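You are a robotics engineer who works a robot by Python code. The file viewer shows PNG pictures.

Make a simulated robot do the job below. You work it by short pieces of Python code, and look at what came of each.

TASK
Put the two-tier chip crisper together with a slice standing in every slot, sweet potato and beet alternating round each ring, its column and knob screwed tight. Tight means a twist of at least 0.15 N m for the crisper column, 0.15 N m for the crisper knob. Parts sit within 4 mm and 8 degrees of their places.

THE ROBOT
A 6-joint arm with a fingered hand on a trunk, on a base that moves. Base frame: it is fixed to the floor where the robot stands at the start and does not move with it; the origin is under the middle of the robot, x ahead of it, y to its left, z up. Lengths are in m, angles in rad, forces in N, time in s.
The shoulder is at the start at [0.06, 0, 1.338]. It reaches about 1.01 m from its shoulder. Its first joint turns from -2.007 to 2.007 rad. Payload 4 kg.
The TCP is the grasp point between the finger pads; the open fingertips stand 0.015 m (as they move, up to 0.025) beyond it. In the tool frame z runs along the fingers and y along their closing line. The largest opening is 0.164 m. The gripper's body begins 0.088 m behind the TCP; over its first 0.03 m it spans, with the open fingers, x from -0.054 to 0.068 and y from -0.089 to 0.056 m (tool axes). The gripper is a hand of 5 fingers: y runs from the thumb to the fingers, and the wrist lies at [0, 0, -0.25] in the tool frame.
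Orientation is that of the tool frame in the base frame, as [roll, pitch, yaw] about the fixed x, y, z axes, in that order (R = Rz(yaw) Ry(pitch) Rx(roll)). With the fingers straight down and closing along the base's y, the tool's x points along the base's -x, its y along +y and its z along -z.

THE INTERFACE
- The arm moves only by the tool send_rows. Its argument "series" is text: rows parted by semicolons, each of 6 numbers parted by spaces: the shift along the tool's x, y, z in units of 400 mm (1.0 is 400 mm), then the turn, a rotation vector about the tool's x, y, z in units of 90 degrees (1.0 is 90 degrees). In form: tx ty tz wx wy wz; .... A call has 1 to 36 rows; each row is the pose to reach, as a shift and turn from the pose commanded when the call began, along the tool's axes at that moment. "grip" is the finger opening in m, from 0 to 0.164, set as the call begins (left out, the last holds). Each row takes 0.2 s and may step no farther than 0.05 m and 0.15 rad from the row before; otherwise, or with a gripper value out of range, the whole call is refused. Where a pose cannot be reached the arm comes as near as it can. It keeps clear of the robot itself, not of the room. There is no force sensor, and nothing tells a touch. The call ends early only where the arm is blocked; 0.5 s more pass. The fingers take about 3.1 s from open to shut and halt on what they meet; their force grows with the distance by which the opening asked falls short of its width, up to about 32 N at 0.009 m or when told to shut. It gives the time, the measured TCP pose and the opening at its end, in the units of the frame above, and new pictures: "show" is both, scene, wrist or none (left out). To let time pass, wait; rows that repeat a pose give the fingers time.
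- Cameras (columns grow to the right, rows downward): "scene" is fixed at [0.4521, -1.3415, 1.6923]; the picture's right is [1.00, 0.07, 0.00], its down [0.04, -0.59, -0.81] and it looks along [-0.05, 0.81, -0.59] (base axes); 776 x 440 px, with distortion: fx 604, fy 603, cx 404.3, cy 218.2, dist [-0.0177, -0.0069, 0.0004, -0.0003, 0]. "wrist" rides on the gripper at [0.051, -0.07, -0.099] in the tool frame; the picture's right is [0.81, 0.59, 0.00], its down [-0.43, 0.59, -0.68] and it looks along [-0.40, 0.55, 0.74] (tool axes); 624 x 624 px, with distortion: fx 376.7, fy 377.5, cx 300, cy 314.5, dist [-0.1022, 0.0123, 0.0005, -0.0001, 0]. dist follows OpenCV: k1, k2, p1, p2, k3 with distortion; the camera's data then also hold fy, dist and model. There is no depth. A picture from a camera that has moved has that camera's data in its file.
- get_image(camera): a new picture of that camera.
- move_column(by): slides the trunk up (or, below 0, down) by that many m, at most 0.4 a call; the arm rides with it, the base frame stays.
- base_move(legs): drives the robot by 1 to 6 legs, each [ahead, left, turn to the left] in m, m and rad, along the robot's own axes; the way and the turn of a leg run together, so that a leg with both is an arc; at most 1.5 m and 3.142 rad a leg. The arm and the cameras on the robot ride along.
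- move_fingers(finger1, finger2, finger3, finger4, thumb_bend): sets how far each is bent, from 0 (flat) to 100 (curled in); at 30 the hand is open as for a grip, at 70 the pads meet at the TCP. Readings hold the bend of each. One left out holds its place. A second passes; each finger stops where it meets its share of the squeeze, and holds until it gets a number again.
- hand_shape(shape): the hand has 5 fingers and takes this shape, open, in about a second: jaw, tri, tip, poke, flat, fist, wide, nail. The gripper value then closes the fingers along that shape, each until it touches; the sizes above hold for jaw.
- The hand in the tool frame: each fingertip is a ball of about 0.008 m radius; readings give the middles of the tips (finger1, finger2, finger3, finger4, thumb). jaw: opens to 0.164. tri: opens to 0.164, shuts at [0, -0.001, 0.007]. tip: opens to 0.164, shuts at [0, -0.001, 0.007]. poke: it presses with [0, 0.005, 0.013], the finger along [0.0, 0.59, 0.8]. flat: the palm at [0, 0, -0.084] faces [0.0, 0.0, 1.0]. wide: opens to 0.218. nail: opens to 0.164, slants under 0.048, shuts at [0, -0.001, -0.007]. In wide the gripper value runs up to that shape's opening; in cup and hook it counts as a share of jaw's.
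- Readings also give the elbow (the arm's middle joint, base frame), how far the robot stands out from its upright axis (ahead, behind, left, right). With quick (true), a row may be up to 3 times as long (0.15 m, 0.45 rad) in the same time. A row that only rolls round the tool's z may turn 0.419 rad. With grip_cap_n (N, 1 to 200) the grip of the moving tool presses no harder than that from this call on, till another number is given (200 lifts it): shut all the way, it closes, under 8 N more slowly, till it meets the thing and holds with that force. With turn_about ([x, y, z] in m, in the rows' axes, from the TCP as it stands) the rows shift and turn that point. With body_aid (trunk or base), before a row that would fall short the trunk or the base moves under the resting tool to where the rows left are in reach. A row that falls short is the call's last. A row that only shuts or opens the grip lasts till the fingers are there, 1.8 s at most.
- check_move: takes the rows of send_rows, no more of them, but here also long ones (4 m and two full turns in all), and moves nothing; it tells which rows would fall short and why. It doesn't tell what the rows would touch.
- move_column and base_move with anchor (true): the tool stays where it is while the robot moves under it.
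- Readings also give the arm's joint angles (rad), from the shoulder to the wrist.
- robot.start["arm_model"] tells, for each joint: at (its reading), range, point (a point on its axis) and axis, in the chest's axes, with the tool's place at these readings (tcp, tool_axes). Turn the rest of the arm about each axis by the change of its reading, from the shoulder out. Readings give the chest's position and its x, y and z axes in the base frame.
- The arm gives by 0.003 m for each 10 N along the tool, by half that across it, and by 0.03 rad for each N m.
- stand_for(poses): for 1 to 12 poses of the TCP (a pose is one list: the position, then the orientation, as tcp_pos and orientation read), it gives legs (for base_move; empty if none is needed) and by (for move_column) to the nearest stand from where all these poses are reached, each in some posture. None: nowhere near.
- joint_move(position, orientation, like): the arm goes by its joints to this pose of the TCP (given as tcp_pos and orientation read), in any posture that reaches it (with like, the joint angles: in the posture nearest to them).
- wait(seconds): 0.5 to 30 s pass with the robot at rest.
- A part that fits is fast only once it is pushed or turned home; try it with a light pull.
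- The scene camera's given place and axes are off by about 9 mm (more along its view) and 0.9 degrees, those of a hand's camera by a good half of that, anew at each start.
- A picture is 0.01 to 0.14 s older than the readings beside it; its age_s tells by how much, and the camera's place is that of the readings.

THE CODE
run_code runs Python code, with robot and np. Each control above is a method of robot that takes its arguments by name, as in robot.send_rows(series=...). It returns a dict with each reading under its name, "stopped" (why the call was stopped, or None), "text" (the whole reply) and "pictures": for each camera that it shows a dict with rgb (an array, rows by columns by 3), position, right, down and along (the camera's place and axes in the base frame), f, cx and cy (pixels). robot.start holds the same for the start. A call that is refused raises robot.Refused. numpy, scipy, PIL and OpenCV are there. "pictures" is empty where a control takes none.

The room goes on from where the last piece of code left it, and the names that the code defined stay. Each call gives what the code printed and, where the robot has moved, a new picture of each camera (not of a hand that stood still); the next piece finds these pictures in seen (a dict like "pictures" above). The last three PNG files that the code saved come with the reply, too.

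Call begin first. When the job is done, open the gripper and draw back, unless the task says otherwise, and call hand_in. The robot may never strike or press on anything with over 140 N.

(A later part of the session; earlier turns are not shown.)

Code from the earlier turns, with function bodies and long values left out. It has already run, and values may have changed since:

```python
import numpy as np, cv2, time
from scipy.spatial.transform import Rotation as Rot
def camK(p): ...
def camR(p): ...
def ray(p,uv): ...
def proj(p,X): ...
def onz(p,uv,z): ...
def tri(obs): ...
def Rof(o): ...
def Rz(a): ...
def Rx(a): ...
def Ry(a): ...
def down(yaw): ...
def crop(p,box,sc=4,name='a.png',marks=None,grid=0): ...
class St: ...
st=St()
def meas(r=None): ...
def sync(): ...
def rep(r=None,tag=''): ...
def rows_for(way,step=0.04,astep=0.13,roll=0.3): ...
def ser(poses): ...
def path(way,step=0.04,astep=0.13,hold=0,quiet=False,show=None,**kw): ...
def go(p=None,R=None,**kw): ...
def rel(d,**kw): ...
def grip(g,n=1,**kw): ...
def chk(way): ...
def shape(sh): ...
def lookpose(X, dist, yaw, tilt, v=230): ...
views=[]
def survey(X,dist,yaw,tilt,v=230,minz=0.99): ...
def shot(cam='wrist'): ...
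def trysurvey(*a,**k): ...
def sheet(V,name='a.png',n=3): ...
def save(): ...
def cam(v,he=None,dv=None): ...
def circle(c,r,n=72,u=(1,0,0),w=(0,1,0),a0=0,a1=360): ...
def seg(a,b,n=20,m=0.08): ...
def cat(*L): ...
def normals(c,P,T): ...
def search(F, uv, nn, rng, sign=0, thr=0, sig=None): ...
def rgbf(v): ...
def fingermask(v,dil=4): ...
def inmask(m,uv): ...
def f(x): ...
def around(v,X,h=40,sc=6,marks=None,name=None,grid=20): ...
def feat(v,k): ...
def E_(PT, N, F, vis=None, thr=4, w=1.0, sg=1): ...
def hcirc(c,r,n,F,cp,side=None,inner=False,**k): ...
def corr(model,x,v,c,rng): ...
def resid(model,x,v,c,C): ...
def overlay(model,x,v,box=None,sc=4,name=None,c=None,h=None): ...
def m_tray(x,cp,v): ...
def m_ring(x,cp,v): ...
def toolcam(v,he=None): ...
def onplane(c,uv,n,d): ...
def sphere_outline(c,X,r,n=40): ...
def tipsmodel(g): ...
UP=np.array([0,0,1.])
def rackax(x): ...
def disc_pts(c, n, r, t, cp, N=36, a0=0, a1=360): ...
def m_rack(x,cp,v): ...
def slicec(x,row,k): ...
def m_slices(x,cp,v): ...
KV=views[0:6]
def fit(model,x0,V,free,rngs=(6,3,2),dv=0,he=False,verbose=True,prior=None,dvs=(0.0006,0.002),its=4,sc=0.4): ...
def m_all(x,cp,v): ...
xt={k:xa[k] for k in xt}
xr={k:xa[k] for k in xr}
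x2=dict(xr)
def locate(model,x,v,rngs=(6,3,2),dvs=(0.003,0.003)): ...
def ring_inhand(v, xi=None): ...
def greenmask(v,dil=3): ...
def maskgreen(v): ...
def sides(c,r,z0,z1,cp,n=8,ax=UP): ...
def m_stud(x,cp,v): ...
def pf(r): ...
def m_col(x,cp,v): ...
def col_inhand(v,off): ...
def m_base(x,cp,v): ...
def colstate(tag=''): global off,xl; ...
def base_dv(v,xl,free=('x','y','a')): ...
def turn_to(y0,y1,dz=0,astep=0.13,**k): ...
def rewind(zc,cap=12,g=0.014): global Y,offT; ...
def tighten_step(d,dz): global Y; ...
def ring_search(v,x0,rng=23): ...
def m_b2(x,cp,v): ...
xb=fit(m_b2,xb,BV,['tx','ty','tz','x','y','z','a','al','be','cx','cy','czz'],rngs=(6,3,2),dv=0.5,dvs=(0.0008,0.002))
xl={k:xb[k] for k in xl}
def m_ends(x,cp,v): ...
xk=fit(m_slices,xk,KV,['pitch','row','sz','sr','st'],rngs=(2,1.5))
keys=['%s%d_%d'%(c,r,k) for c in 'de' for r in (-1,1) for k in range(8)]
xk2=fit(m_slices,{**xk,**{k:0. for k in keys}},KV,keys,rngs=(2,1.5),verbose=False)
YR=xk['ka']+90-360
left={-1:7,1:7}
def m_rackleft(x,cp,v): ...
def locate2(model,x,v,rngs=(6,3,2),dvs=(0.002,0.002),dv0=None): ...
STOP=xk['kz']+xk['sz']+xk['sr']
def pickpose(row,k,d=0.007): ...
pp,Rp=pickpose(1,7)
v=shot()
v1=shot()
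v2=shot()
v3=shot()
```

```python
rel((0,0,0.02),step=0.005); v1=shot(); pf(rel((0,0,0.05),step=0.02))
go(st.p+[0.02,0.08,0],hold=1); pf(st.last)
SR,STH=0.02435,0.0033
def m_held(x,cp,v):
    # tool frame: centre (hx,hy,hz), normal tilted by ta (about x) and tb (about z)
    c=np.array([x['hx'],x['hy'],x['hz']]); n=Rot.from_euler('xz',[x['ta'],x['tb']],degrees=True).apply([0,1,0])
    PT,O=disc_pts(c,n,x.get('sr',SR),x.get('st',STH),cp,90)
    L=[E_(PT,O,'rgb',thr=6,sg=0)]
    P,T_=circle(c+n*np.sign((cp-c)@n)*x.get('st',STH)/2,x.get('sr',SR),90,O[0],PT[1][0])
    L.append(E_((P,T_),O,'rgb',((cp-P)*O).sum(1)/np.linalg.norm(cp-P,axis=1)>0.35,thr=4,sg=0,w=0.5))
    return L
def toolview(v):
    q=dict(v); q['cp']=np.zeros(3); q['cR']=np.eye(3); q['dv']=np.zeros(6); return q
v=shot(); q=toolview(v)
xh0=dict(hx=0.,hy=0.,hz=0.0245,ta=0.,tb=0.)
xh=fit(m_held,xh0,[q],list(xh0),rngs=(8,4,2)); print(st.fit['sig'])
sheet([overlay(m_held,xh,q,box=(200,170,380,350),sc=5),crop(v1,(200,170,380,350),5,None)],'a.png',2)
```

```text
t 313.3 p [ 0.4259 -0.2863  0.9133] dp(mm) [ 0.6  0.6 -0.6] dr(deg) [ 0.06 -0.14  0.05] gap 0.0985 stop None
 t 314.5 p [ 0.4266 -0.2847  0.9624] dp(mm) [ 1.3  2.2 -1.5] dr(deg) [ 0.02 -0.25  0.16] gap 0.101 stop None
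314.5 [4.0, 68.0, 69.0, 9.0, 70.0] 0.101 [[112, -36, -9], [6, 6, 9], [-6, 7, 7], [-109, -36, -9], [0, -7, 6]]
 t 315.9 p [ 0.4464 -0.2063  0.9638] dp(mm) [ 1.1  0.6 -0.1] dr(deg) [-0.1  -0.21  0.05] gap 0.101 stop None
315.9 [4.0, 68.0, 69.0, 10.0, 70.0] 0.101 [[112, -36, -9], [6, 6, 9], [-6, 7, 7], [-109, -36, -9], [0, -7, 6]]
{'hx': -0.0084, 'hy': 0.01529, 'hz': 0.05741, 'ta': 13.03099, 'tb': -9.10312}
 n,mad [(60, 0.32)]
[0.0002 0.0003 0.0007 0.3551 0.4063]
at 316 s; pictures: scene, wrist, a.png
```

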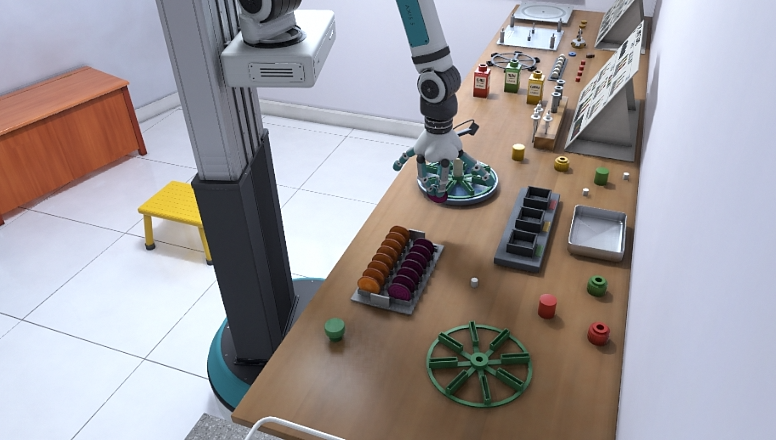

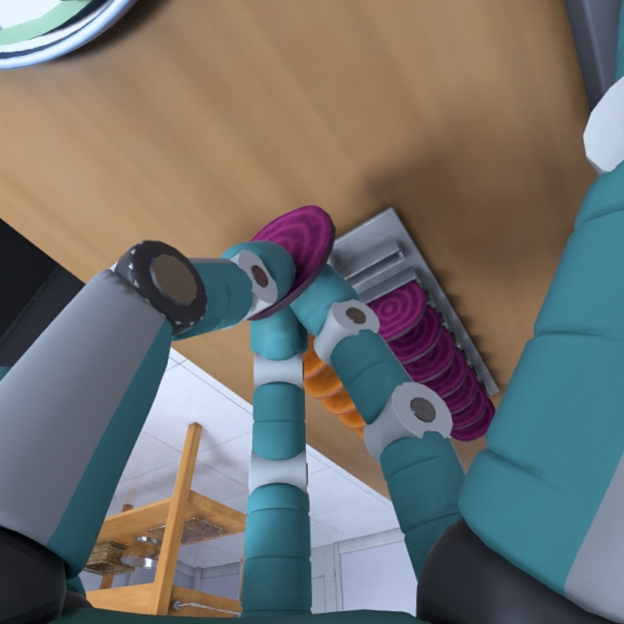

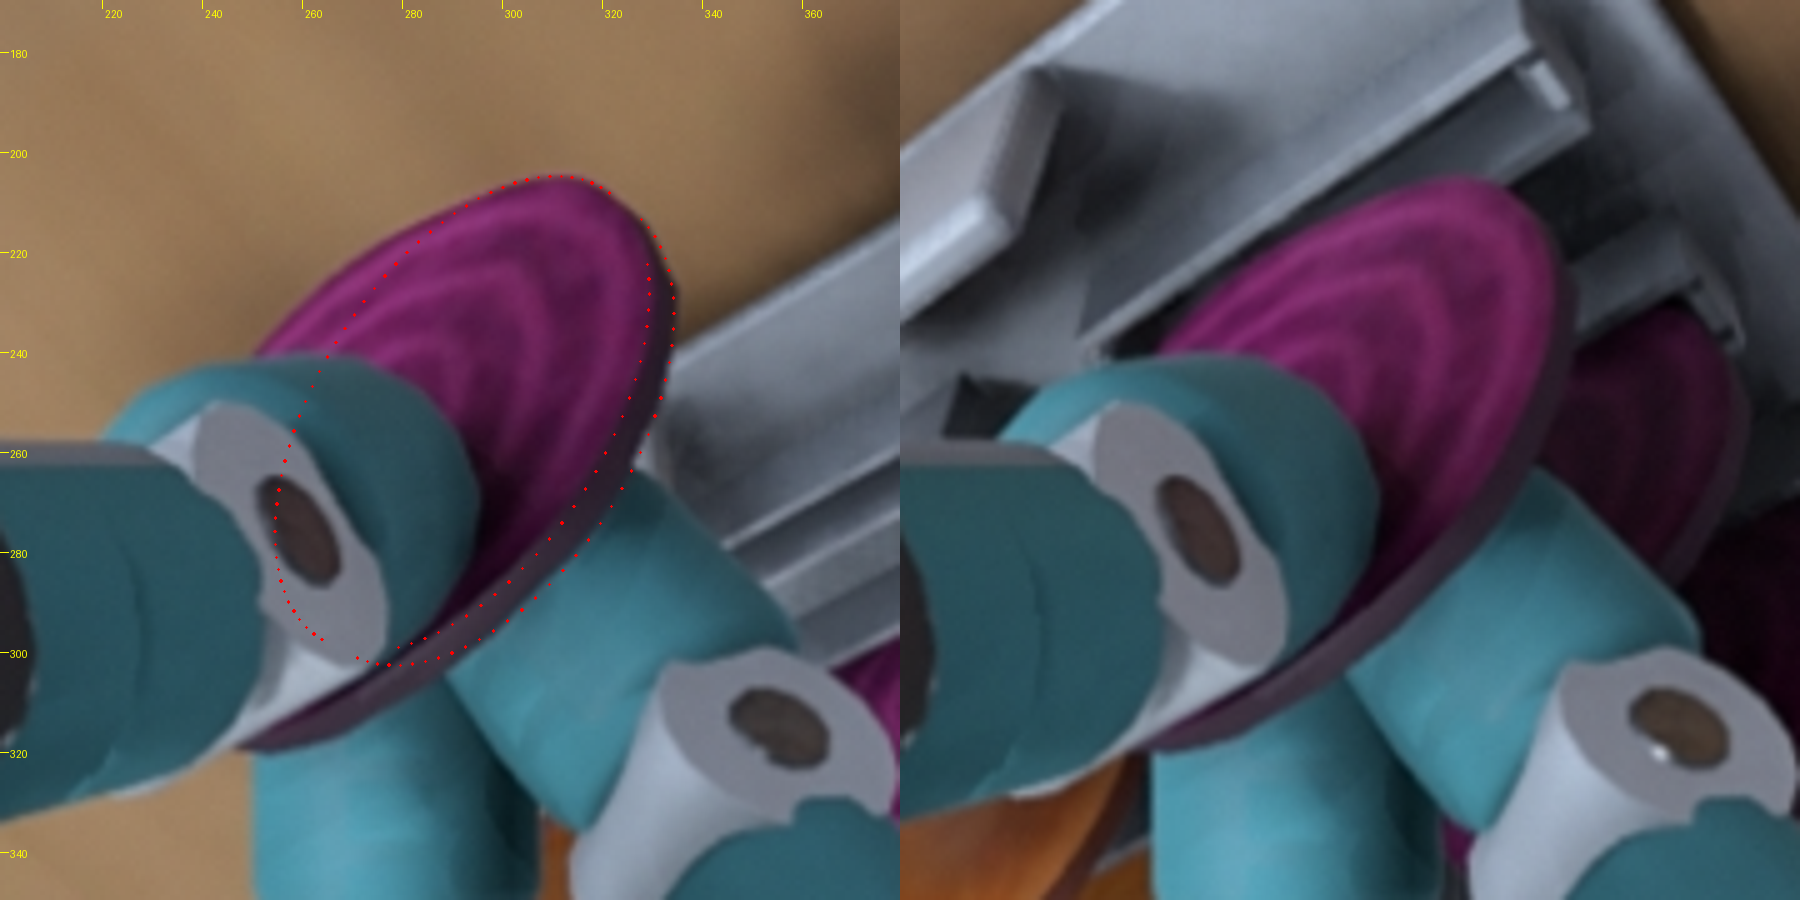

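```python
def heldview(v):
    q=toolview(v); q['_F']=dict(v.get('_F',{})); x=rgbf(v)
    q['_F']['rg']=(100*(x[...,0]-x[...,1])/(x[...,0]+x[...,1]+20)).astype(np.float32)
    q['_F']['rgc']=np.clip(q['_F']['rg'],-5,22)
    m=np.zeros((624,624),np.uint8)
    cv2.fillPoly(m,[np.array([(0,230),(235,230),(270,234),(290,244),(300,262),(298,282),(283,300),(262,312),(240,330),(0,400)])],1)
    q['_F']['mask']=m>0
    return q
def m_held(x,cp,v):
    n=Rot.from_euler('xz',[x['ta'],x['tb']],degrees=True).apply([0,1,0])
    c=held_c(x)
    PT,O=disc_pts(c,n,SR,STH,cp,120)
    return [E_(PT,O,'rgc',thr=2.0)]
def held_n(x): return Rot.from_euler('xz',[x['ta'],x['tb']],degrees=True).apply([0,1,0])
def held_c(x): return np.array([0,x['hy'],0.007])+Rot.from_euler('xz',[x['ta'],x['tb']],degrees=True).apply([x['hx'],0,x['hd']])
def fit_held(v,x0=None,verbose=True):
    q=heldview(v); best=None
    for ta in (-8,0,8,16):
        x=dict(hx=0.,hy=0.,hd=0.0175,ta=float(ta),tb=0.)
        x=fit(m_held,x,[q],list(x),rngs=(8,4,2),verbose=False,its=3,prior={'hy':(-0.0003,0.0006),'hx':(0,0.003),'hd':(0.0175,0.003),'tb':(0,5),'ta':(0,15)},sc=0.6)
        r=st.fit['rs'][0]; s_=(abs(r)<1).sum()
        if best is None or s_>best[0]: best=(s_,x,len(r),st.fit['sig'])
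    s_,x,n,sig=best
    if verbose: print('held c(mm)',np.round(held_c(x)*1000,1),'hy %.1f hd %.1f ta %.1f tb %.1f'%(x['hy']*1000,x['hd']*1000,x['ta'],x['tb']),'inl',s_,n)
    st.hq=s_
    return x,q
xh,q=fit_held(v); print(st.fit['sig']); xh1,q1=fit_held(v1); xh3,q3=fit_held(v3)
sheet([overlay(m_held,xh,q,box=(200,170,380,350),sc=5),overlay(m_held,xh1,q1,box=(200,170,380,350),sc=5)],'a.png',2)
```

```text
held c(mm) [-1.4 -2.6 24.8] hy -0.9 hd 17.9 ta 5.5 tb -1.4 inl 71 76
[0.0001 0.0003 0.0004 0.1575 0.2335]
held c(mm) [-1.3 -2.6 24.9] hy -0.9 hd 18.0 ta 5.6 tb -1.3 inl 63 69
held c(mm) [-1.1  0.9 25.7] hy -0.5 hd 18.8 ta -4.3 tb -2.2 inl 58 59
at 316 s; pictures: a.png
```

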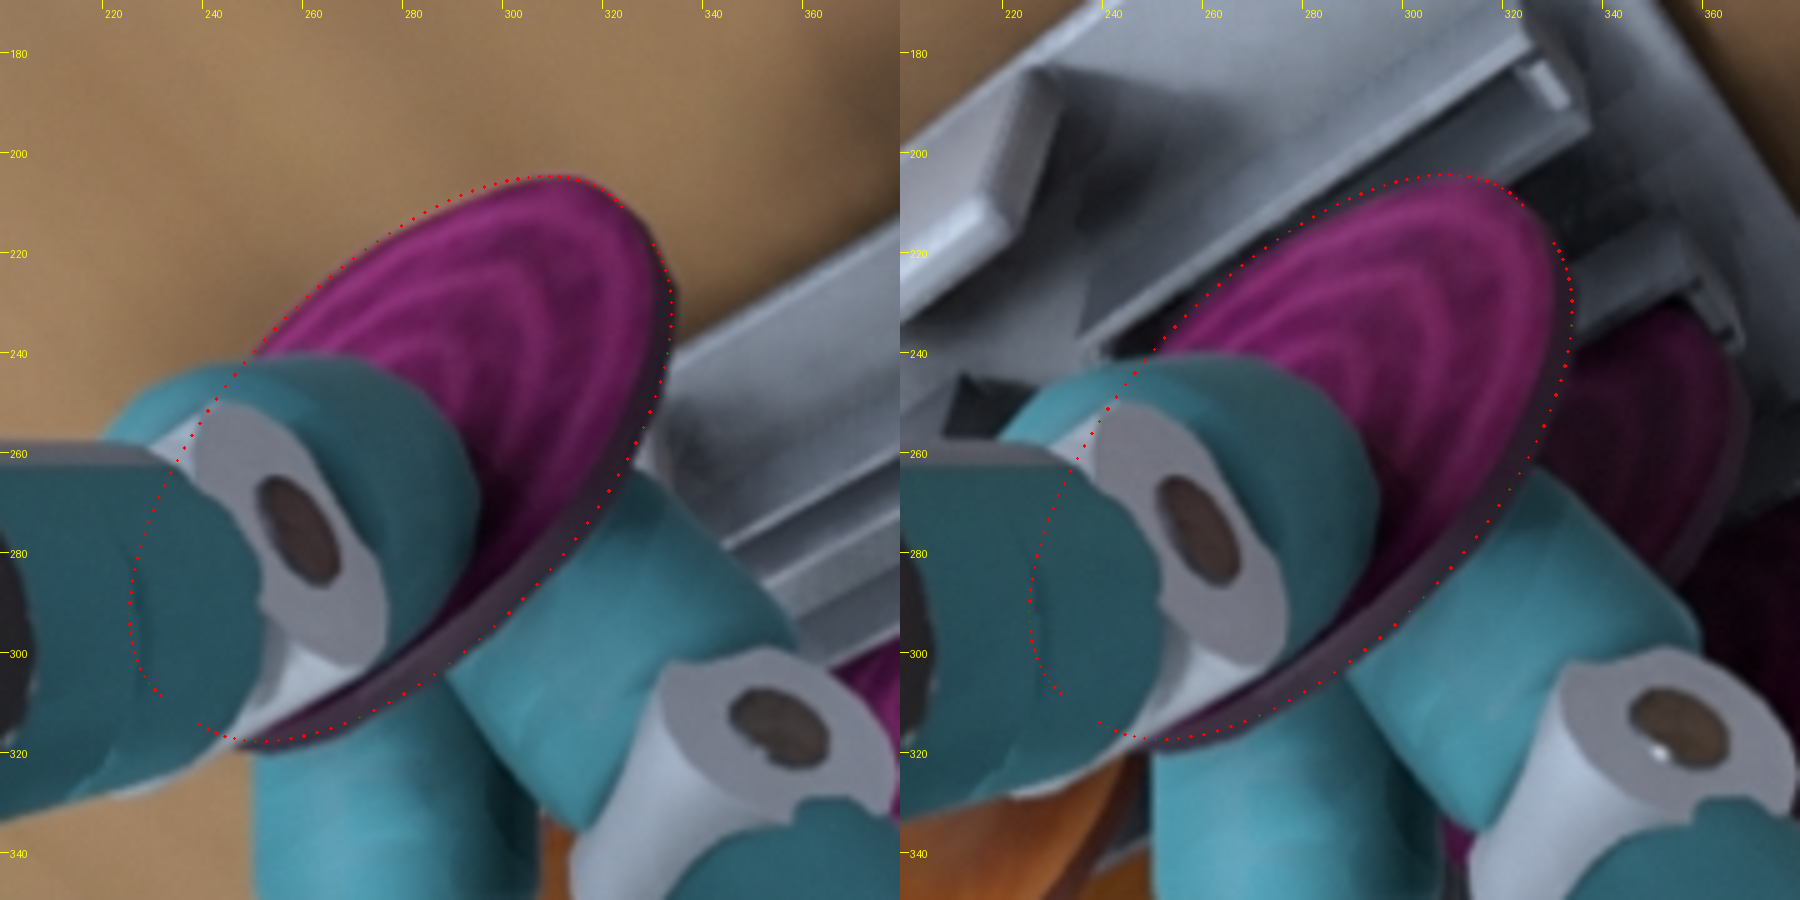

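```python
go((0.45,-0.17,1.02)); print(st.last['joint angles'])
r=robot.move_column(by=-0.15,anchor=True); st.last=r; rep(); print(r['joint angles'],r['chest position'],r['trunk travel left (down, up)']); pf(r)
def resync(n=8,amp=0.01):
    # average readings over small moves to find the commanded pose again
    p0,R0=st.p.copy(),st.R.copy(); D=[];W=[]
    for i in range(n):
        go(p0+[0,0,amp*(1-i%2)],R0@Rz(6*((1-i%2))),hold=2,quiet=True); p,R=meas(); D.append(p-st.p); W.append(Rot.from_matrix(R@st.R.T).as_rotvec())
    D=np.array(D);W=np.array(W); print('offset',D.mean(0)*1000,D.std(0)*1000,np.degrees(W.mean(0)),np.degrees(W.std(0)))
    return D.mean(0),W.mean(0)
d,w=resync()
```

```text
t 316.9 p [ 0.4507 -0.169   1.0192] dp(mm) [ 0.7  1.  -0.8] dr(deg) [-0.1  -0.21  0.16] gap 0.101 stop None
[0.408, 0.545, 0.0, 2.155, 0.003, 0.438, 1.438]
 t 319.9 p [ 0.4505 -0.1689  1.0204] dp(mm) [0.5 1.1 0.4] dr(deg) [-0.1  -0.21  0.05] gap 0.101 stop None
[0.41, 0.201, 0.0, 2.147, 0.002, 0.792, 1.436] [0.0017, 0.0003, 1.1874] [-0.716, 0.274]
319.9 [4.0, 68.0, 69.0, 10.0, 70.0] 0.101 [[112, -36, -9], [6, 6, 9], [-6, 7, 7], [-109, -36, -9], [0, -7, 6]]
offset [ 0.05   1.475 -0.775] [0.7124 0.771  0.6815] [-0.1014 -0.0256 -0.0461] [0.0679 0.1198 0.1715]
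at 326 s; pictures: scene, wrist
```

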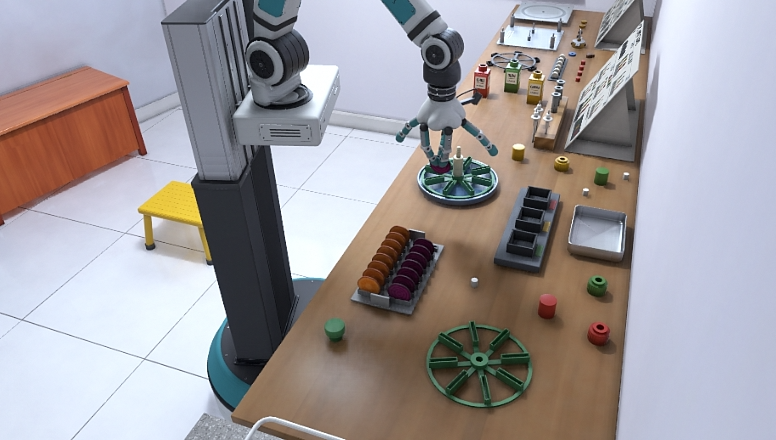

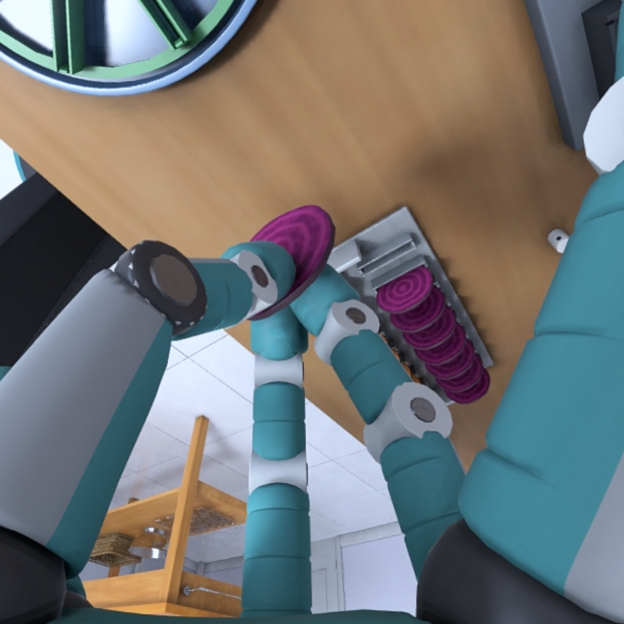

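```python
lib7=r'''
def slot_frame(xr_,k):
    th=xr_['a']+45*k; u=np.array([np.cos(np.radians(th)),np.sin(np.radians(th)),0])
    return np.array([xr_['x'],xr_['y'],xr_['z']])+u*0.066,th,u
def place_pose(xr_,k,xh,hc,flip=False,lean=5):
    c,th,u=slot_frame(xr_,k); yaw=th-180+(180 if flip else 0)
    n=held_n(xh); ax=np.cross(n,[0,1,0]); s_=np.linalg.norm(ax)
    Q=Rot.from_rotvec(ax/(s_+1e-12)*np.arcsin(s_)).as_matrix()
    L=Rot.from_rotvec(np.cross(u,UP)*(-lean),degrees=True).as_matrix()   # lifts the inner side
    R=L@down(yaw)@Q
    return c+UP*hc-R@held_c(xh),R,yaw
def slicemask(v,dil=3):
    x=rgbf(v); m=(x[...,0]-x[...,1])/(x[...,0]+x[...,1]+20)>0.16
    return cv2.dilate(m.astype(np.uint8),np.ones((2*dil+1,2*dil+1)))>0
def m_ringonly(x,cp,v): return [e for i,e in enumerate(m_ring(x,cp,v)) if i!=2]
def ring_dv(v,xr_):
    q=dict(v); q['_F']=dict(v.get('_F',{})); q['_F']['mask']=fingermask(v)|slicemask(v)
    dv,n,m=locate2(m_ringonly,xr_,q,rngs=(7,3,2),dvs=(0.002,0.003)); r=st.fit['rs'][0]
    return q,dv,int((abs(r)<1).sum()),m
def slice_err(v,dv,xh,xr_,k):
    c,th,u=slot_frame(xr_,k); w=np.cross(UP,u); R=Rot.from_rotvec(dv[3:]).as_matrix()@v['cR']
    C=v['cp']+dv[:3]+R@held_c(xh); n=R@held_n(xh); n=n*np.sign(n@w)
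    dn=-UP+n*(n@UP); dn/=np.linalg.norm(dn); Bt=C+dn*SR
    return dict(rad=(C-c)@u,tan=(C-c)@w,bot=(Bt-c)@w,h=(C-c)[2],lean=np.degrees(np.arcsin(n@UP)),yaw=np.degrees(np.arcsin(n@u)))
def fmt(e): return ' '.join('%s %.1f'%(k,v*(1 if k in('lean','yaw') else 1000)) for k,v in e.items())
def yaw_of(R): return np.degrees(np.arctan2(R[1,1],R[0,1]))-90
def carry(p1,R1,y0,y1,z):
    # level transit at height z, turning from yaw y0 to y1 (unwrapped)
    n=max(1,int(np.ceil(abs(y1-y0)/60))); p0=st.p.copy(); way=[(np.r_[p0[:2],max(z,p0[2])],st.R)]
    for i in range(1,n+1):
        f=i/n; way.append((np.r_[p0[:2]+(p1[:2]-p0[:2])*f,z],down(y0+(y1-y0)*f) if i<n else R1))
    return way
'''
open('lib7.py','w').write(lib7); exec(lib7)
v=shot(); xh,q=fit_held(v)
k=-1
p,R,yaw=place_pose(xl,k,xh,0.0164+0.004+SR); print(p,yaw,R@[-.113,-.036,-.01]+p,R@[.113,-.036,-.01]+p)
way=carry(p,R,YR,yaw,1.02)+[(p+[0,0,0.03],R)]
print(chk(way+[(p-[0,0,0.02],R)]))
```

```text
held c(mm) [-1.4 -2.7 24.8] hy -0.9 hd 17.9 ta 5.9 tb -1.5 inl 66 74
[ 0.5225 -0.0658  0.9272] -246.6446115862563 [0.5149 0.0519 0.9431] [ 0.5989 -0.157   0.9237]
every row is in reach
fingertips at the last pose, as now bent (base frame): [[0.599, -0.154, 0.904], [0.519, -0.072, 0.898], [0.514, -0.062, 0.901], [0.518, 0.049, 0.921], [0.529, -0.062, 0.9]]
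at 326 s; pictures: scene, wrist
```

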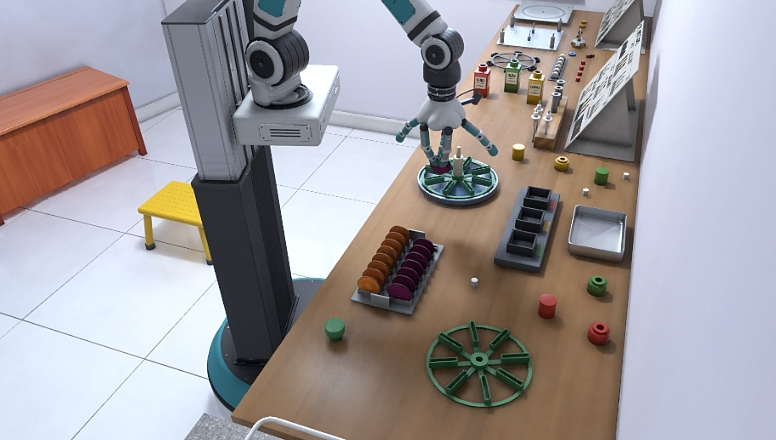

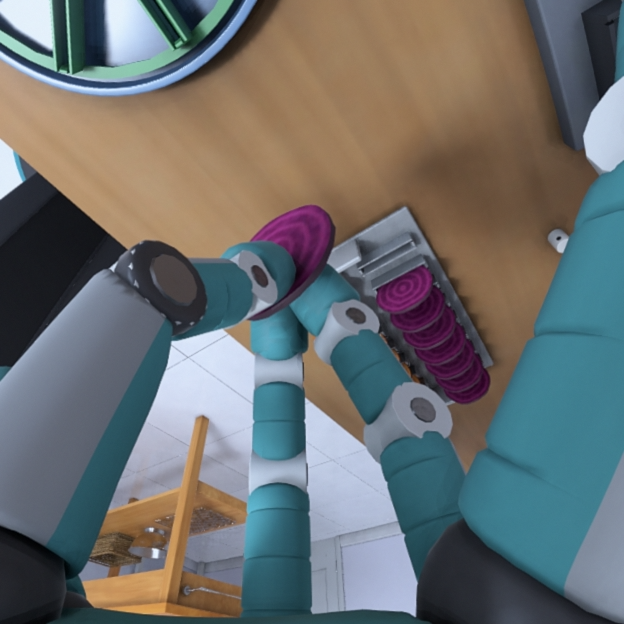

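```python
path(way,step=0.03); go(p,step=0.012,hold=1)
v=shot(); xh,qh=fit_held(v); q,dv,n,m=ring_dv(v,xl); print(dv*1000,n,m); e=slice_err(v,dv,xh,xl,k); print(fmt(e)); pf(st.last)
sheet([overlay(m_ringonly,xl,q,box=(130,110,430,410),sc=3),overlay(m_held,xh,qh,box=(200,170,380,350),sc=5)],'a.png',2)
```

```text
t 329.2 p [ 0.5249 -0.0641  0.956 ] dp(mm) [ 2.4  1.7 -1.2] dr(deg) [ 0.05 -0.12  0.03] gap 0.101 stop None
 t 330.2 p [ 0.5234 -0.0646  0.9282] dp(mm) [0.9 1.2 1. ] dr(deg) [ 0.05 -0.12  0.03] gap 0.101 stop None
held c(mm) [-1.6 -2.7 24.7] hy -0.7 hd 17.8 ta 6.6 tb -1.1 inl 71 75
[0.5242 0.0035 0.7708 0.2743 2.4136 2.4811] 62 0.13077073389217797
rad -0.0 tan 0.5 bot 0.7 h 45.6 lean 0.6 yaw 0.3
330.2 [4.0, 68.0, 69.0, 10.0, 70.0] 0.101 [[112, -36, -9], [6, 6, 9], [-6, 7, 7], [-109, -36, -9], [0, -7, 6]]
at 330 s; pictures: scene, wrist, a.png
```

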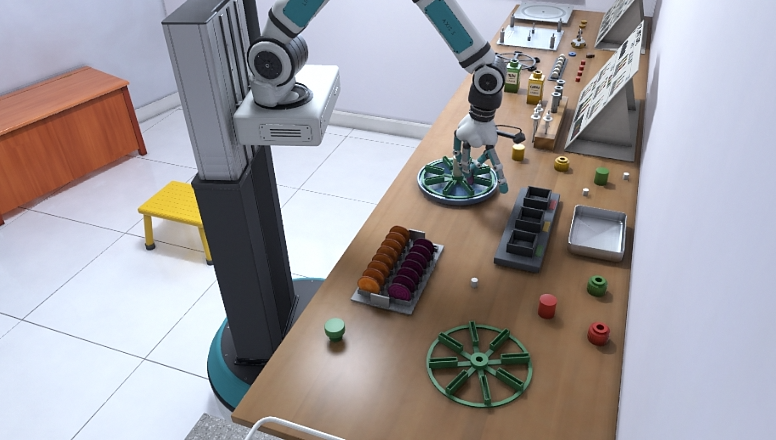

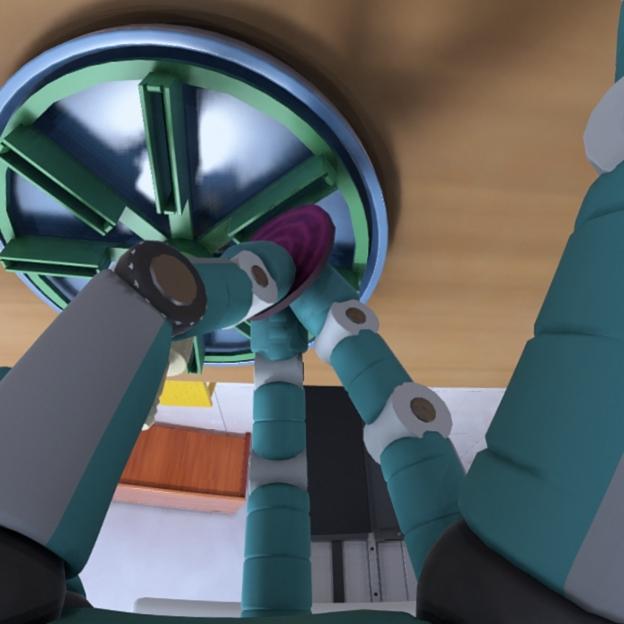

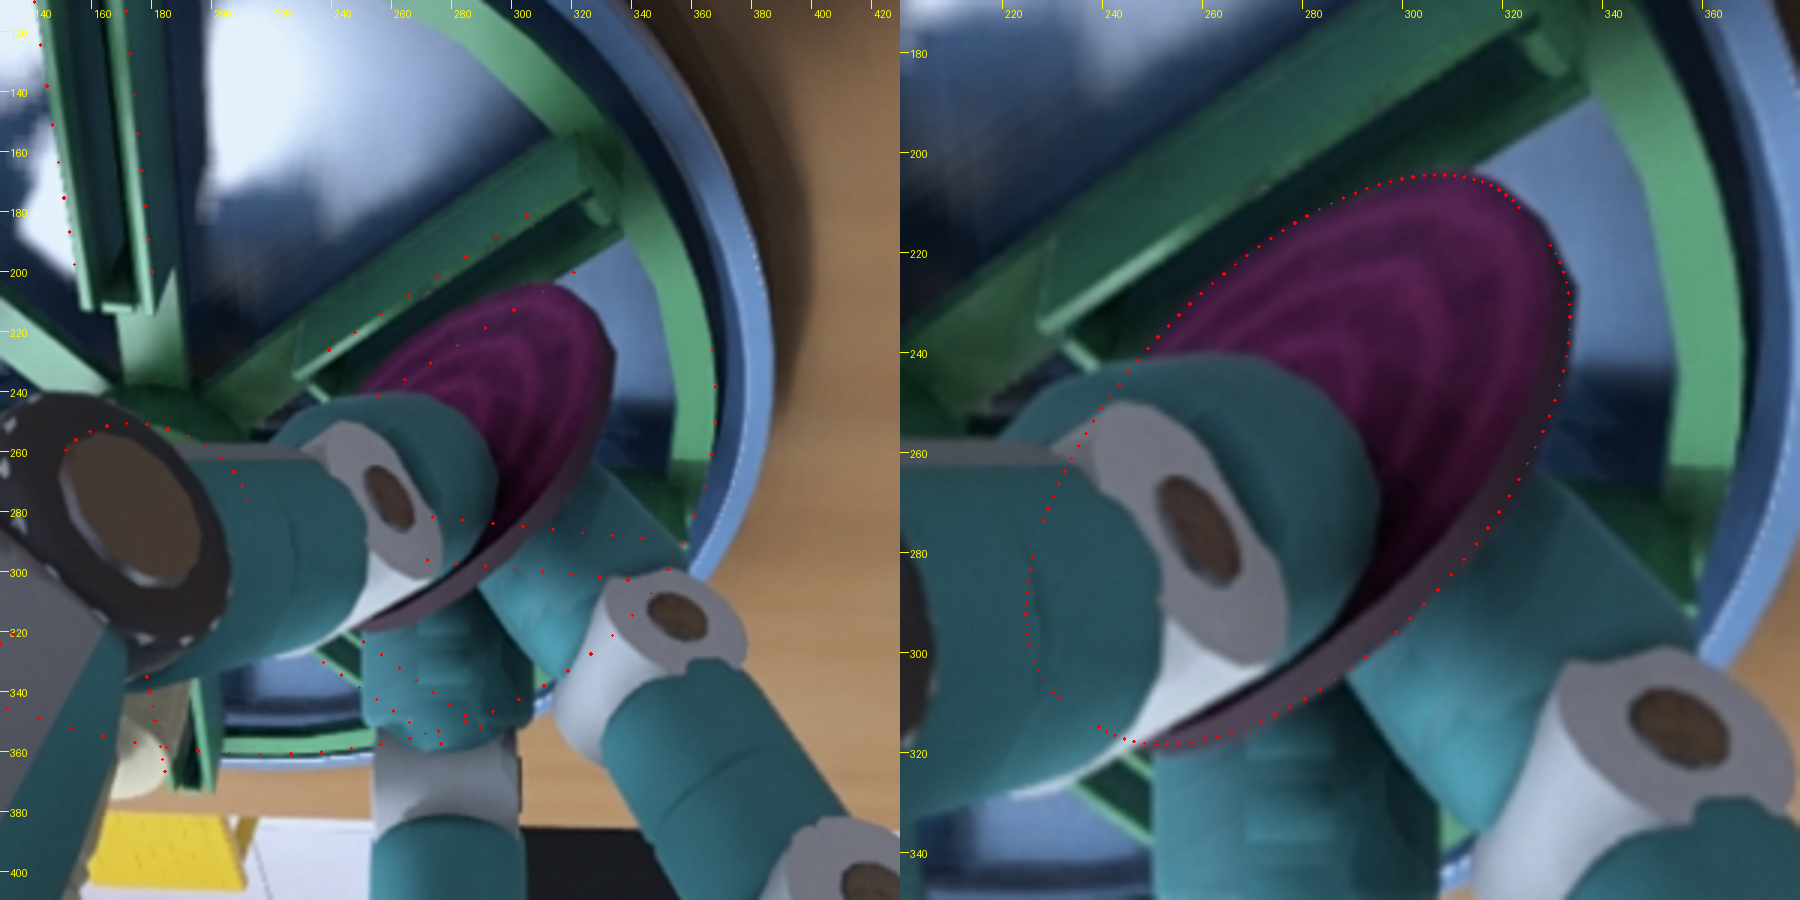

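```python
c,th,u=slot_frame(xl,k); w=np.cross(UP,u)
rel(-u*e['rad']*0.7-w*e['bot']*0.7-UP*0.011,step=0.004,hold=1)
va=shot(); xh1,qh=fit_held(va); q,dv,n,m=ring_dv(va,xl); e=slice_err(va,dv,xh1,xl,k); print(fmt(e),n)
if abs(xh1['hd']-xh['hd'])<0.002:
    rel(-u*e['rad']*0.7-UP*(e['h']-0.0285),step=0.003,hold=1)
    vb=shot(); xh1,qh=fit_held(vb); q,dv,n,m=ring_dv(vb,xl); e=slice_err(vb,dv,xh1,xl,k); print(fmt(e),n)
sheet([crop(x,(200,170,380,350),5,None) for x in (va,vb)],'a.png',2)
```

```text
t 331.1 p [ 0.5229 -0.0656  0.9162] dp(mm) [ 0.9  0.4 -0. ] dr(deg) [ 0.05 -0.12  0.03] gap 0.101 stop None
held c(mm) [-1.9 -1.6 25.1] hy -0.4 hd 18.1 ta 4.0 tb -2.5 inl 53 64
rad -0.4 tan -0.9 bot -1.7 h 33.4 lean -1.9 yaw -1.4 50
 t 331.8 p [ 0.5239 -0.0659  0.9103] dp(mm) [ 1.7  0.4 -1.1] dr(deg) [ 0.05 -0.12  0.03] gap 0.101 stop None
held c(mm) [-2.3  0.7 26.1] hy 0.4 hd 19.1 ta -0.3 tb -4.7 inl 53 68
rad -0.5 tan -2.9 bot -5.4 h 27.3 lean -5.9 yaw -4.0 55
at 332 s; pictures: scene, wrist, a.png
```

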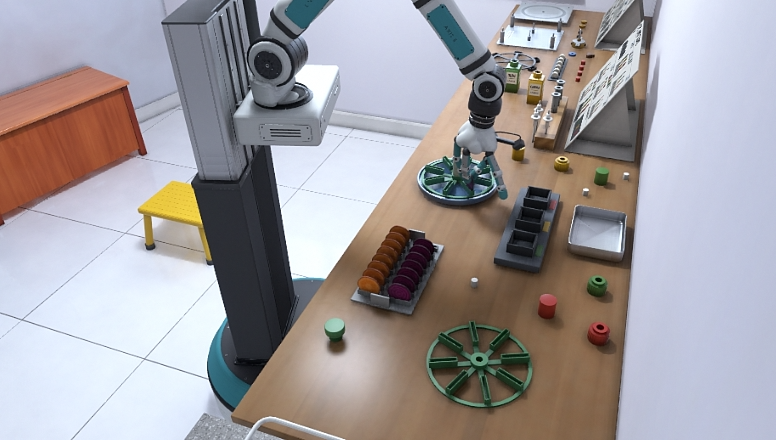

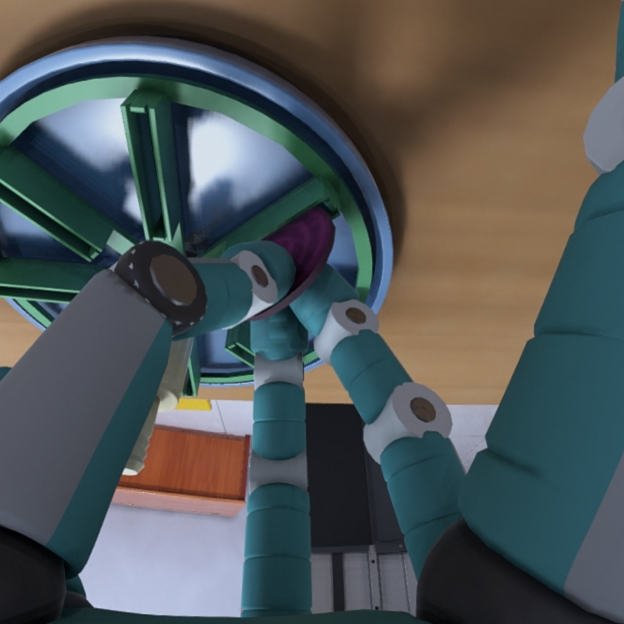

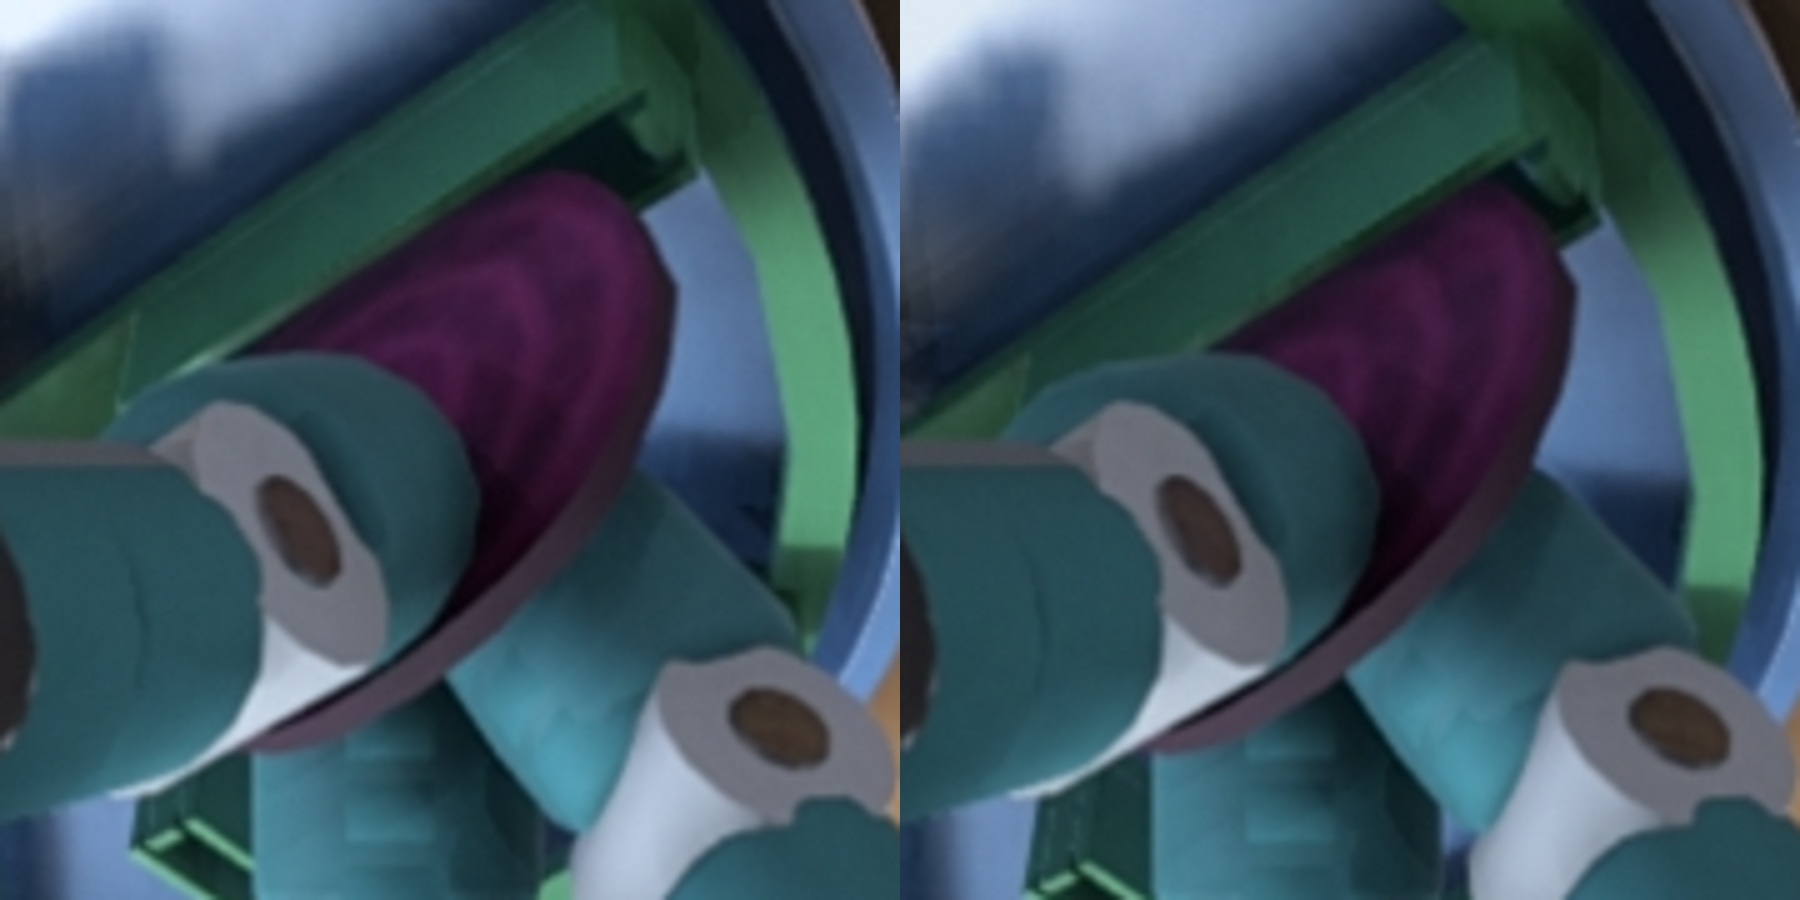

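```python
pf(grip(0.014,n=3)); vr=shot()
rel((0,0,0.025),step=0.008); rel((0,0,0.07),hold=1)
def m_stand(x,cp,v):
    c,th,u=slot_frame(x['ring'],x['k']); w=np.cross(UP,u)
    n=Rot.from_rotvec(u*x['lean'],degrees=True).apply(w); C=c+u*x['rad']+w*x['tan']+UP*x['h']
    PT,O=disc_pts(C,n,SR,STH,cp,60)
    return [E_(PT,O,'rgb',PT[0][:,2]>c[2]+0.021,thr=5,sg=0)]
def check_slice(v,xr_,k,q=None):
    if q is None: q,dv,n,m=ring_dv(v,xr_)
    q=dict(q); q['_F']=dict(q['_F']); q['_F']['mask']=fingermask(v)
    x=dict(ring=xr_,k=k,rad=0.,tan=0.,h=0.028,lean=0.)
    x=fit(m_stand,x,[q],['rad','tan','h','lean'],rngs=(5,3,2),verbose=False,prior={'tan':(0,0.001),'lean':(0,3),'h':(0.028,0.005),'rad':(0,0.003)})
    r=st.fit['rs'][0]; print('slot',k,'stands:',fmt({k_:x[k_] for k_ in('rad','tan','h','lean')}),'inl',int((abs(r)<1).sum()))
    return x,q
v=shot(); x,q=check_slice(v,xl,k)
sheet([crop(vr,(200,170,380,350),5,None),overlay(m_stand,x,q,h=90,sc=5)],'a.png',2)
left[1]=6
```

```text
t 333.2 p [ 0.5239 -0.0658  0.9104] dp(mm) [ 1.7  0.5 -1. ] dr(deg) [ 0.05 -0.12  0.03] gap 0.0135 stop None
333.2 [0.0, 67.0, 67.0, 0.0, 67.0] 0.0135 [[113, -37, -10], [8, 12, 5], [-9, 12, 6], [-110, -36, -8], [0, -15, 7]]
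 t 334.5 p [ 0.5232 -0.0671  0.9358] dp(mm) [ 1.  -0.8 -0.6] dr(deg) [ 0.05 -0.12  0.03] gap 0.0135 stop None
 t 335.5 p [ 0.5232 -0.0655  1.0044] dp(mm) [ 1.   0.8 -2. ] dr(deg) [ 0.05 -0.12  0.03] gap 0.0135 stop None
slot -1 stands: rad -0.3 tan 0.0 h 26.7 lean -0.1 inl 25
at 335 s; pictures: scene, wrist, a.png
```

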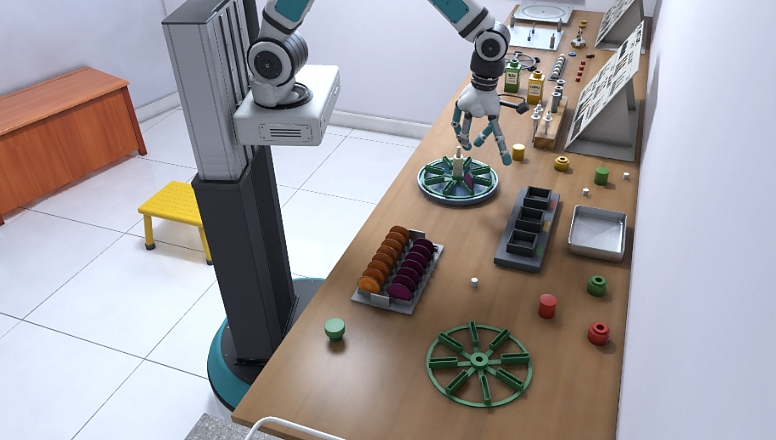

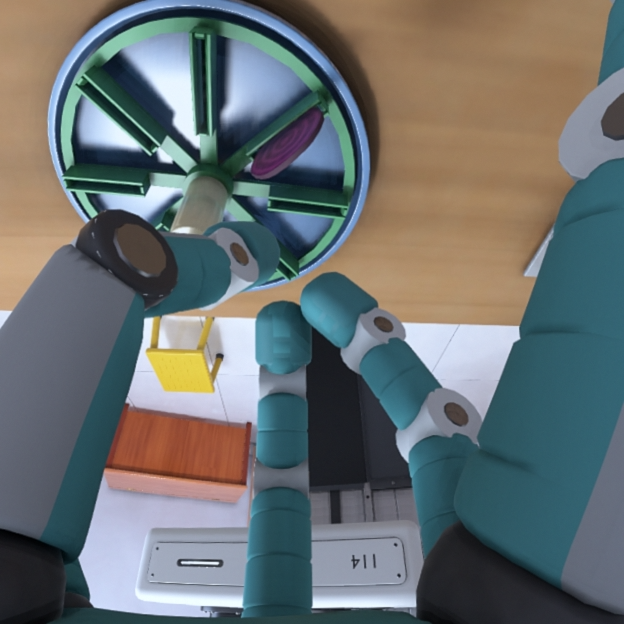

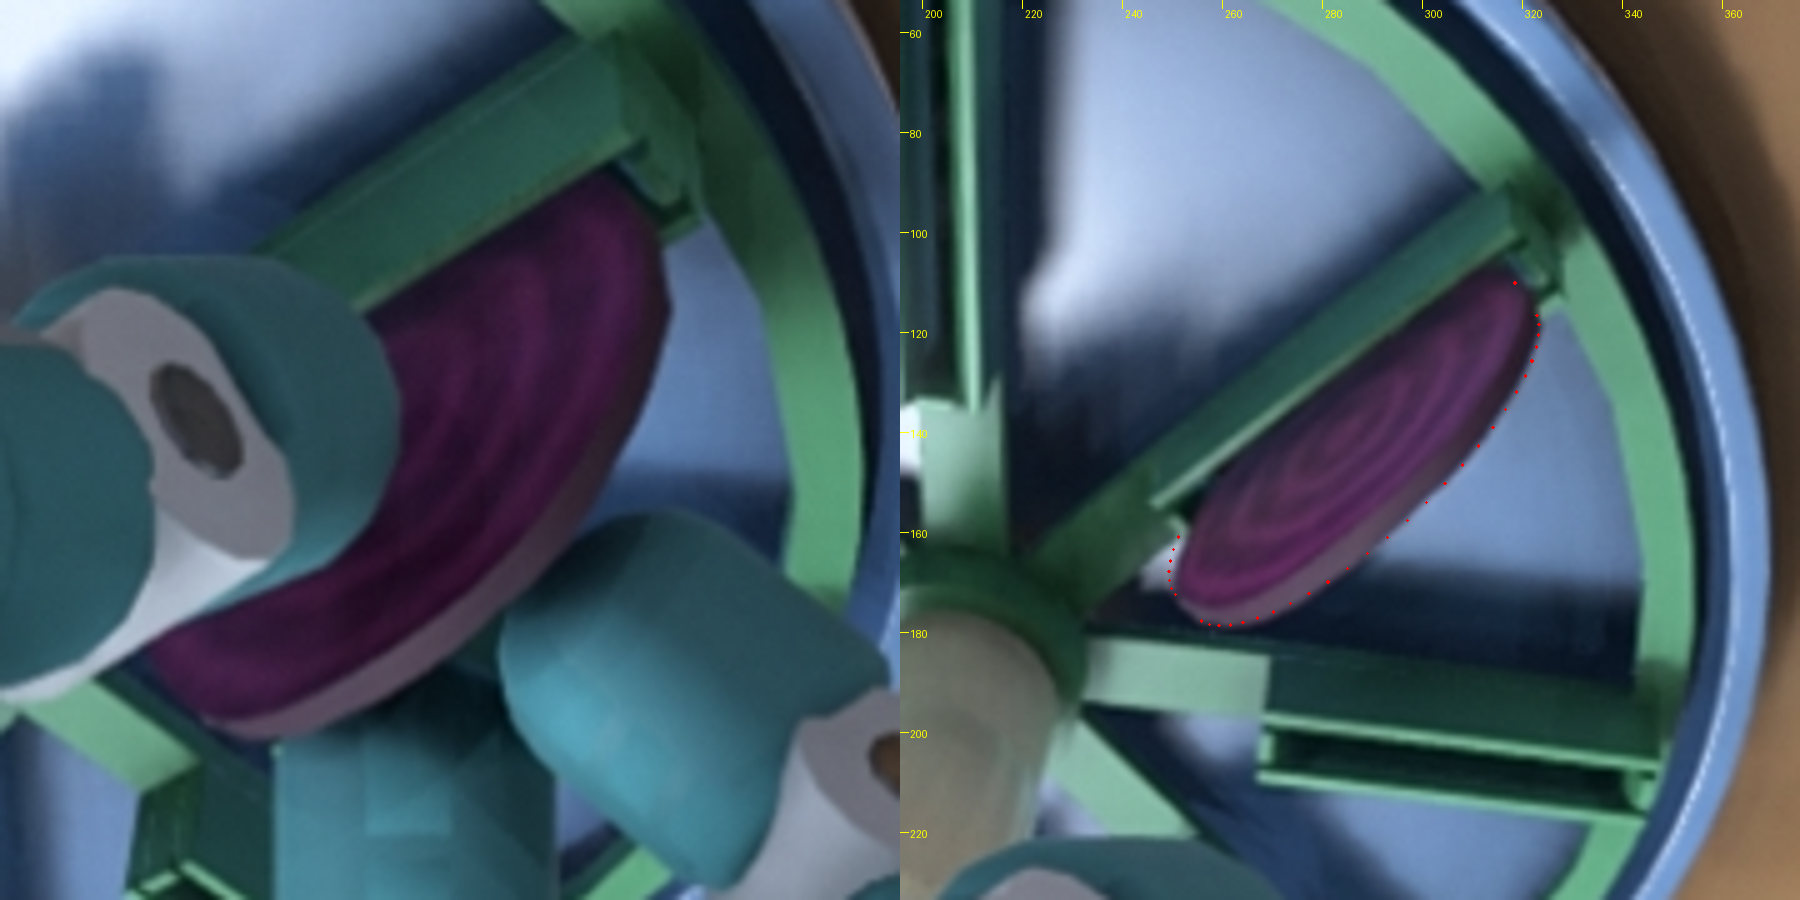

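```python
lib8=r'''
def pick(row):
    k=left[row]; pp,Rp=pickpose(row,k)
    path(carry(pp,Rp,st.yaw,YR,st.zt)+[(pp+[0,0,0.06],Rp)],step=0.045,grip=0.012,quiet=True); st.yaw=YR
    go(pp+[0,0,0.019],step=0.02,hold=1,quiet=True)
    v=shot(); st.pv=[v]; dv,n,m=locate2(m_rackleft,xk,v); inl=int((abs(st.fit['rs'][0])<1.2).sum())
    def m_one(x,cp,v_): return [m_slices(x,cp,v_)[(0 if row<0 else 8)+k]]
    r=resid(m_one,xk,v,cam(v),corr(m_one,xk,v,cam(v),5))
    print('pick',row,k,'dv',np.round(dv[:3]*1000,1),'inl',inl,'target res',np.round(r,1))
    assert inl>=14 and np.abs(dv[:3]).max()<0.004 and len(r)>=4 and np.median(abs(r))<3,'rack check'
    d=0.5*dv[:3]+0.3*(v['tp']-v['cp'])
    go(pp-d,step=0.007,hold=1,quiet=True); st.pv.append(shot())
    p,_=meas(); assert p[2]-st.p[2]<0.004,'blocked going down'
    grip(0.0,n=2,grip_cap_n=5,quiet=True); st.last=robot.move_fingers(finger1=0,finger4=0)
    rel((0,0,0.02),step=0.005,quiet=True); rel((0,0,0.05),step=0.025,quiet=True)
    v=shot(); st.pv.append(v); xh,q=fit_held(v)
    assert st.hq>=35 and 0.012<xh['hd']<0.023 and abs(xh['ta'])<16 and abs(xh['tb'])<10,'held check'
    left[row]-=1; st.xh=xh
    return xh
def top_shift(v,xh):
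    q=heldview(v); c=cam(q); C=corr(m_held,xh,q,c,8); e=m_held(xh,c['position'],q)[0]; uv=proj(c,e['P'])
    E,nn,ok,_=C[0]; ok=ok&(uv[:,1]>225)&(uv[:,0]>255)&(uv[:,0]+uv[:,1]>545)
    return float(np.median(abs(((uv-E)*nn).sum(1)[ok]))) if ok.sum()>8 else 99.
def place(xr_,k,flip=False):
    xh=st.xh; H0=0.0164+0.004+SR
    p,R,yaw=place_pose(xr_,k,xh,H0,flip)
    way=carry(p,R,st.yaw,yaw,st.zt)+[(p+[0,0,0.035],R)]
    t=chk(way+[(p-[0,0,0.02],R)]); assert 'every row' in t,t
    path(way,step=0.04,quiet=True); st.yaw=yaw
    v=shot(); xh,qh=fit_held(v); assert st.hq>=40,'held check 2'
    q,dv,n,m=ring_dv(v,xr_); assert n>=25 and np.abs(dv[:3]).max()<0.005,('ring check',n,dv)
    p,R,yaw=place_pose(xr_,k,xh,H0,flip); go(p,R,step=0.012,hold=1,quiet=True)
    c,th,u=slot_frame(xr_,k); w=np.cross(UP,u)
    for i in range(3):
        v=shot(); xh,qh=fit_held(v,verbose=False); q,dv,n,m=ring_dv(v,xr_); e=slice_err(v,dv,xh,xr_,k); print(' hover',fmt(e),'n',n,st.hq)
        assert n>=25 and st.hq>=40 and np.abs(dv[:3]).max()<0.005,('hover check',n,dv)
        if abs(e['bot'])<1.6e-3 and abs(e['rad'])<2e-3: break
        rel(-u*e['rad']*0.8-w*e['bot']*0.8,hold=1,quiet=True)
    st.pv.append(v); st.xh=xh
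    rel(-u*e['rad']*0.7-w*e['bot']*0.7-UP*(e['h']-0.0345),step=0.004,hold=1,quiet=True)
    v=shot(); st.pv.append(v); s_=top_shift(v,xh); q,dv,n,m=ring_dv(v,xr_); e=slice_err(v,dv,xh,xr_,k); print(' entry',fmt(e),'shift px %.1f'%s_)
    assert s_<3 and abs(e['h']-0.0345)<0.004,'entry check'
    finish(xr_,k,e)
def finish(xr_,k,e):
    c,th,u=slot_frame(xr_,k); w=np.cross(UP,u)
    rel(-u*e['rad']*0.6-w*e['tan']*0.4-UP*(e['h']-0.028),step=0.003,hold=1,quiet=True)
    v=shot(); s_=top_shift(v,st.xh); assert s_<6,('seat check',s_)
    grip(0.014,n=3,quiet=True)
    rel((0,0,0.024),step=0.008,quiet=True); rel((0,0,0.07),hold=1,quiet=True)
    v=shot(); st.pv.append(v); x,q=check_slice(v,xr_,k); st.res=x
    assert abs(x['h']-0.027)<0.003 and abs(x['rad'])<0.003,'stand check'
def strip(name='a.png'):
    sheet([crop(x,(180,80,420,350),2.4,None) for x in st.pv],name,3)
'''
open('lib8.py','w').write(lib8); exec(lib8)
st.yaw=yaw; st.zt=1.02
try:
    pick(-1); place(xl,0)
finally: strip()
```

```text
pick -1 7 dv [ 0.5 -0.   0.3] inl 85 target res [ 1.2  2.3  2.9 -0.2  0.4  0.3 -2.2 -0.1 -2.7]
held c(mm) [ 1.8 -1.2 20.4] hy -0.3 hd 13.4 ta 3.2 tb -1.7 inl 40 45
held c(mm) [ 1.5 -1.1 20.8] hy -0.1 hd 13.8 ta 4.1 tb -0.7 inl 78 78
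 hover rad 2.4 tan 0.6 bot 0.8 h 43.9 lean 0.5 yaw -0.4 n 58 73
 hover rad 0.1 tan -0.2 bot 0.0 h 43.3 lean 0.4 yaw -0.4 n 60 70
 entry rad -0.5 tan 0.3 bot 0.5 h 35.3 lean 0.5 yaw -0.5 shift px 0.4
slot 0 stands: rad -2.4 tan -0.0 h 27.8 lean -0.7 inl 32
at 357 s; pictures: scene, wrist, a.png
```

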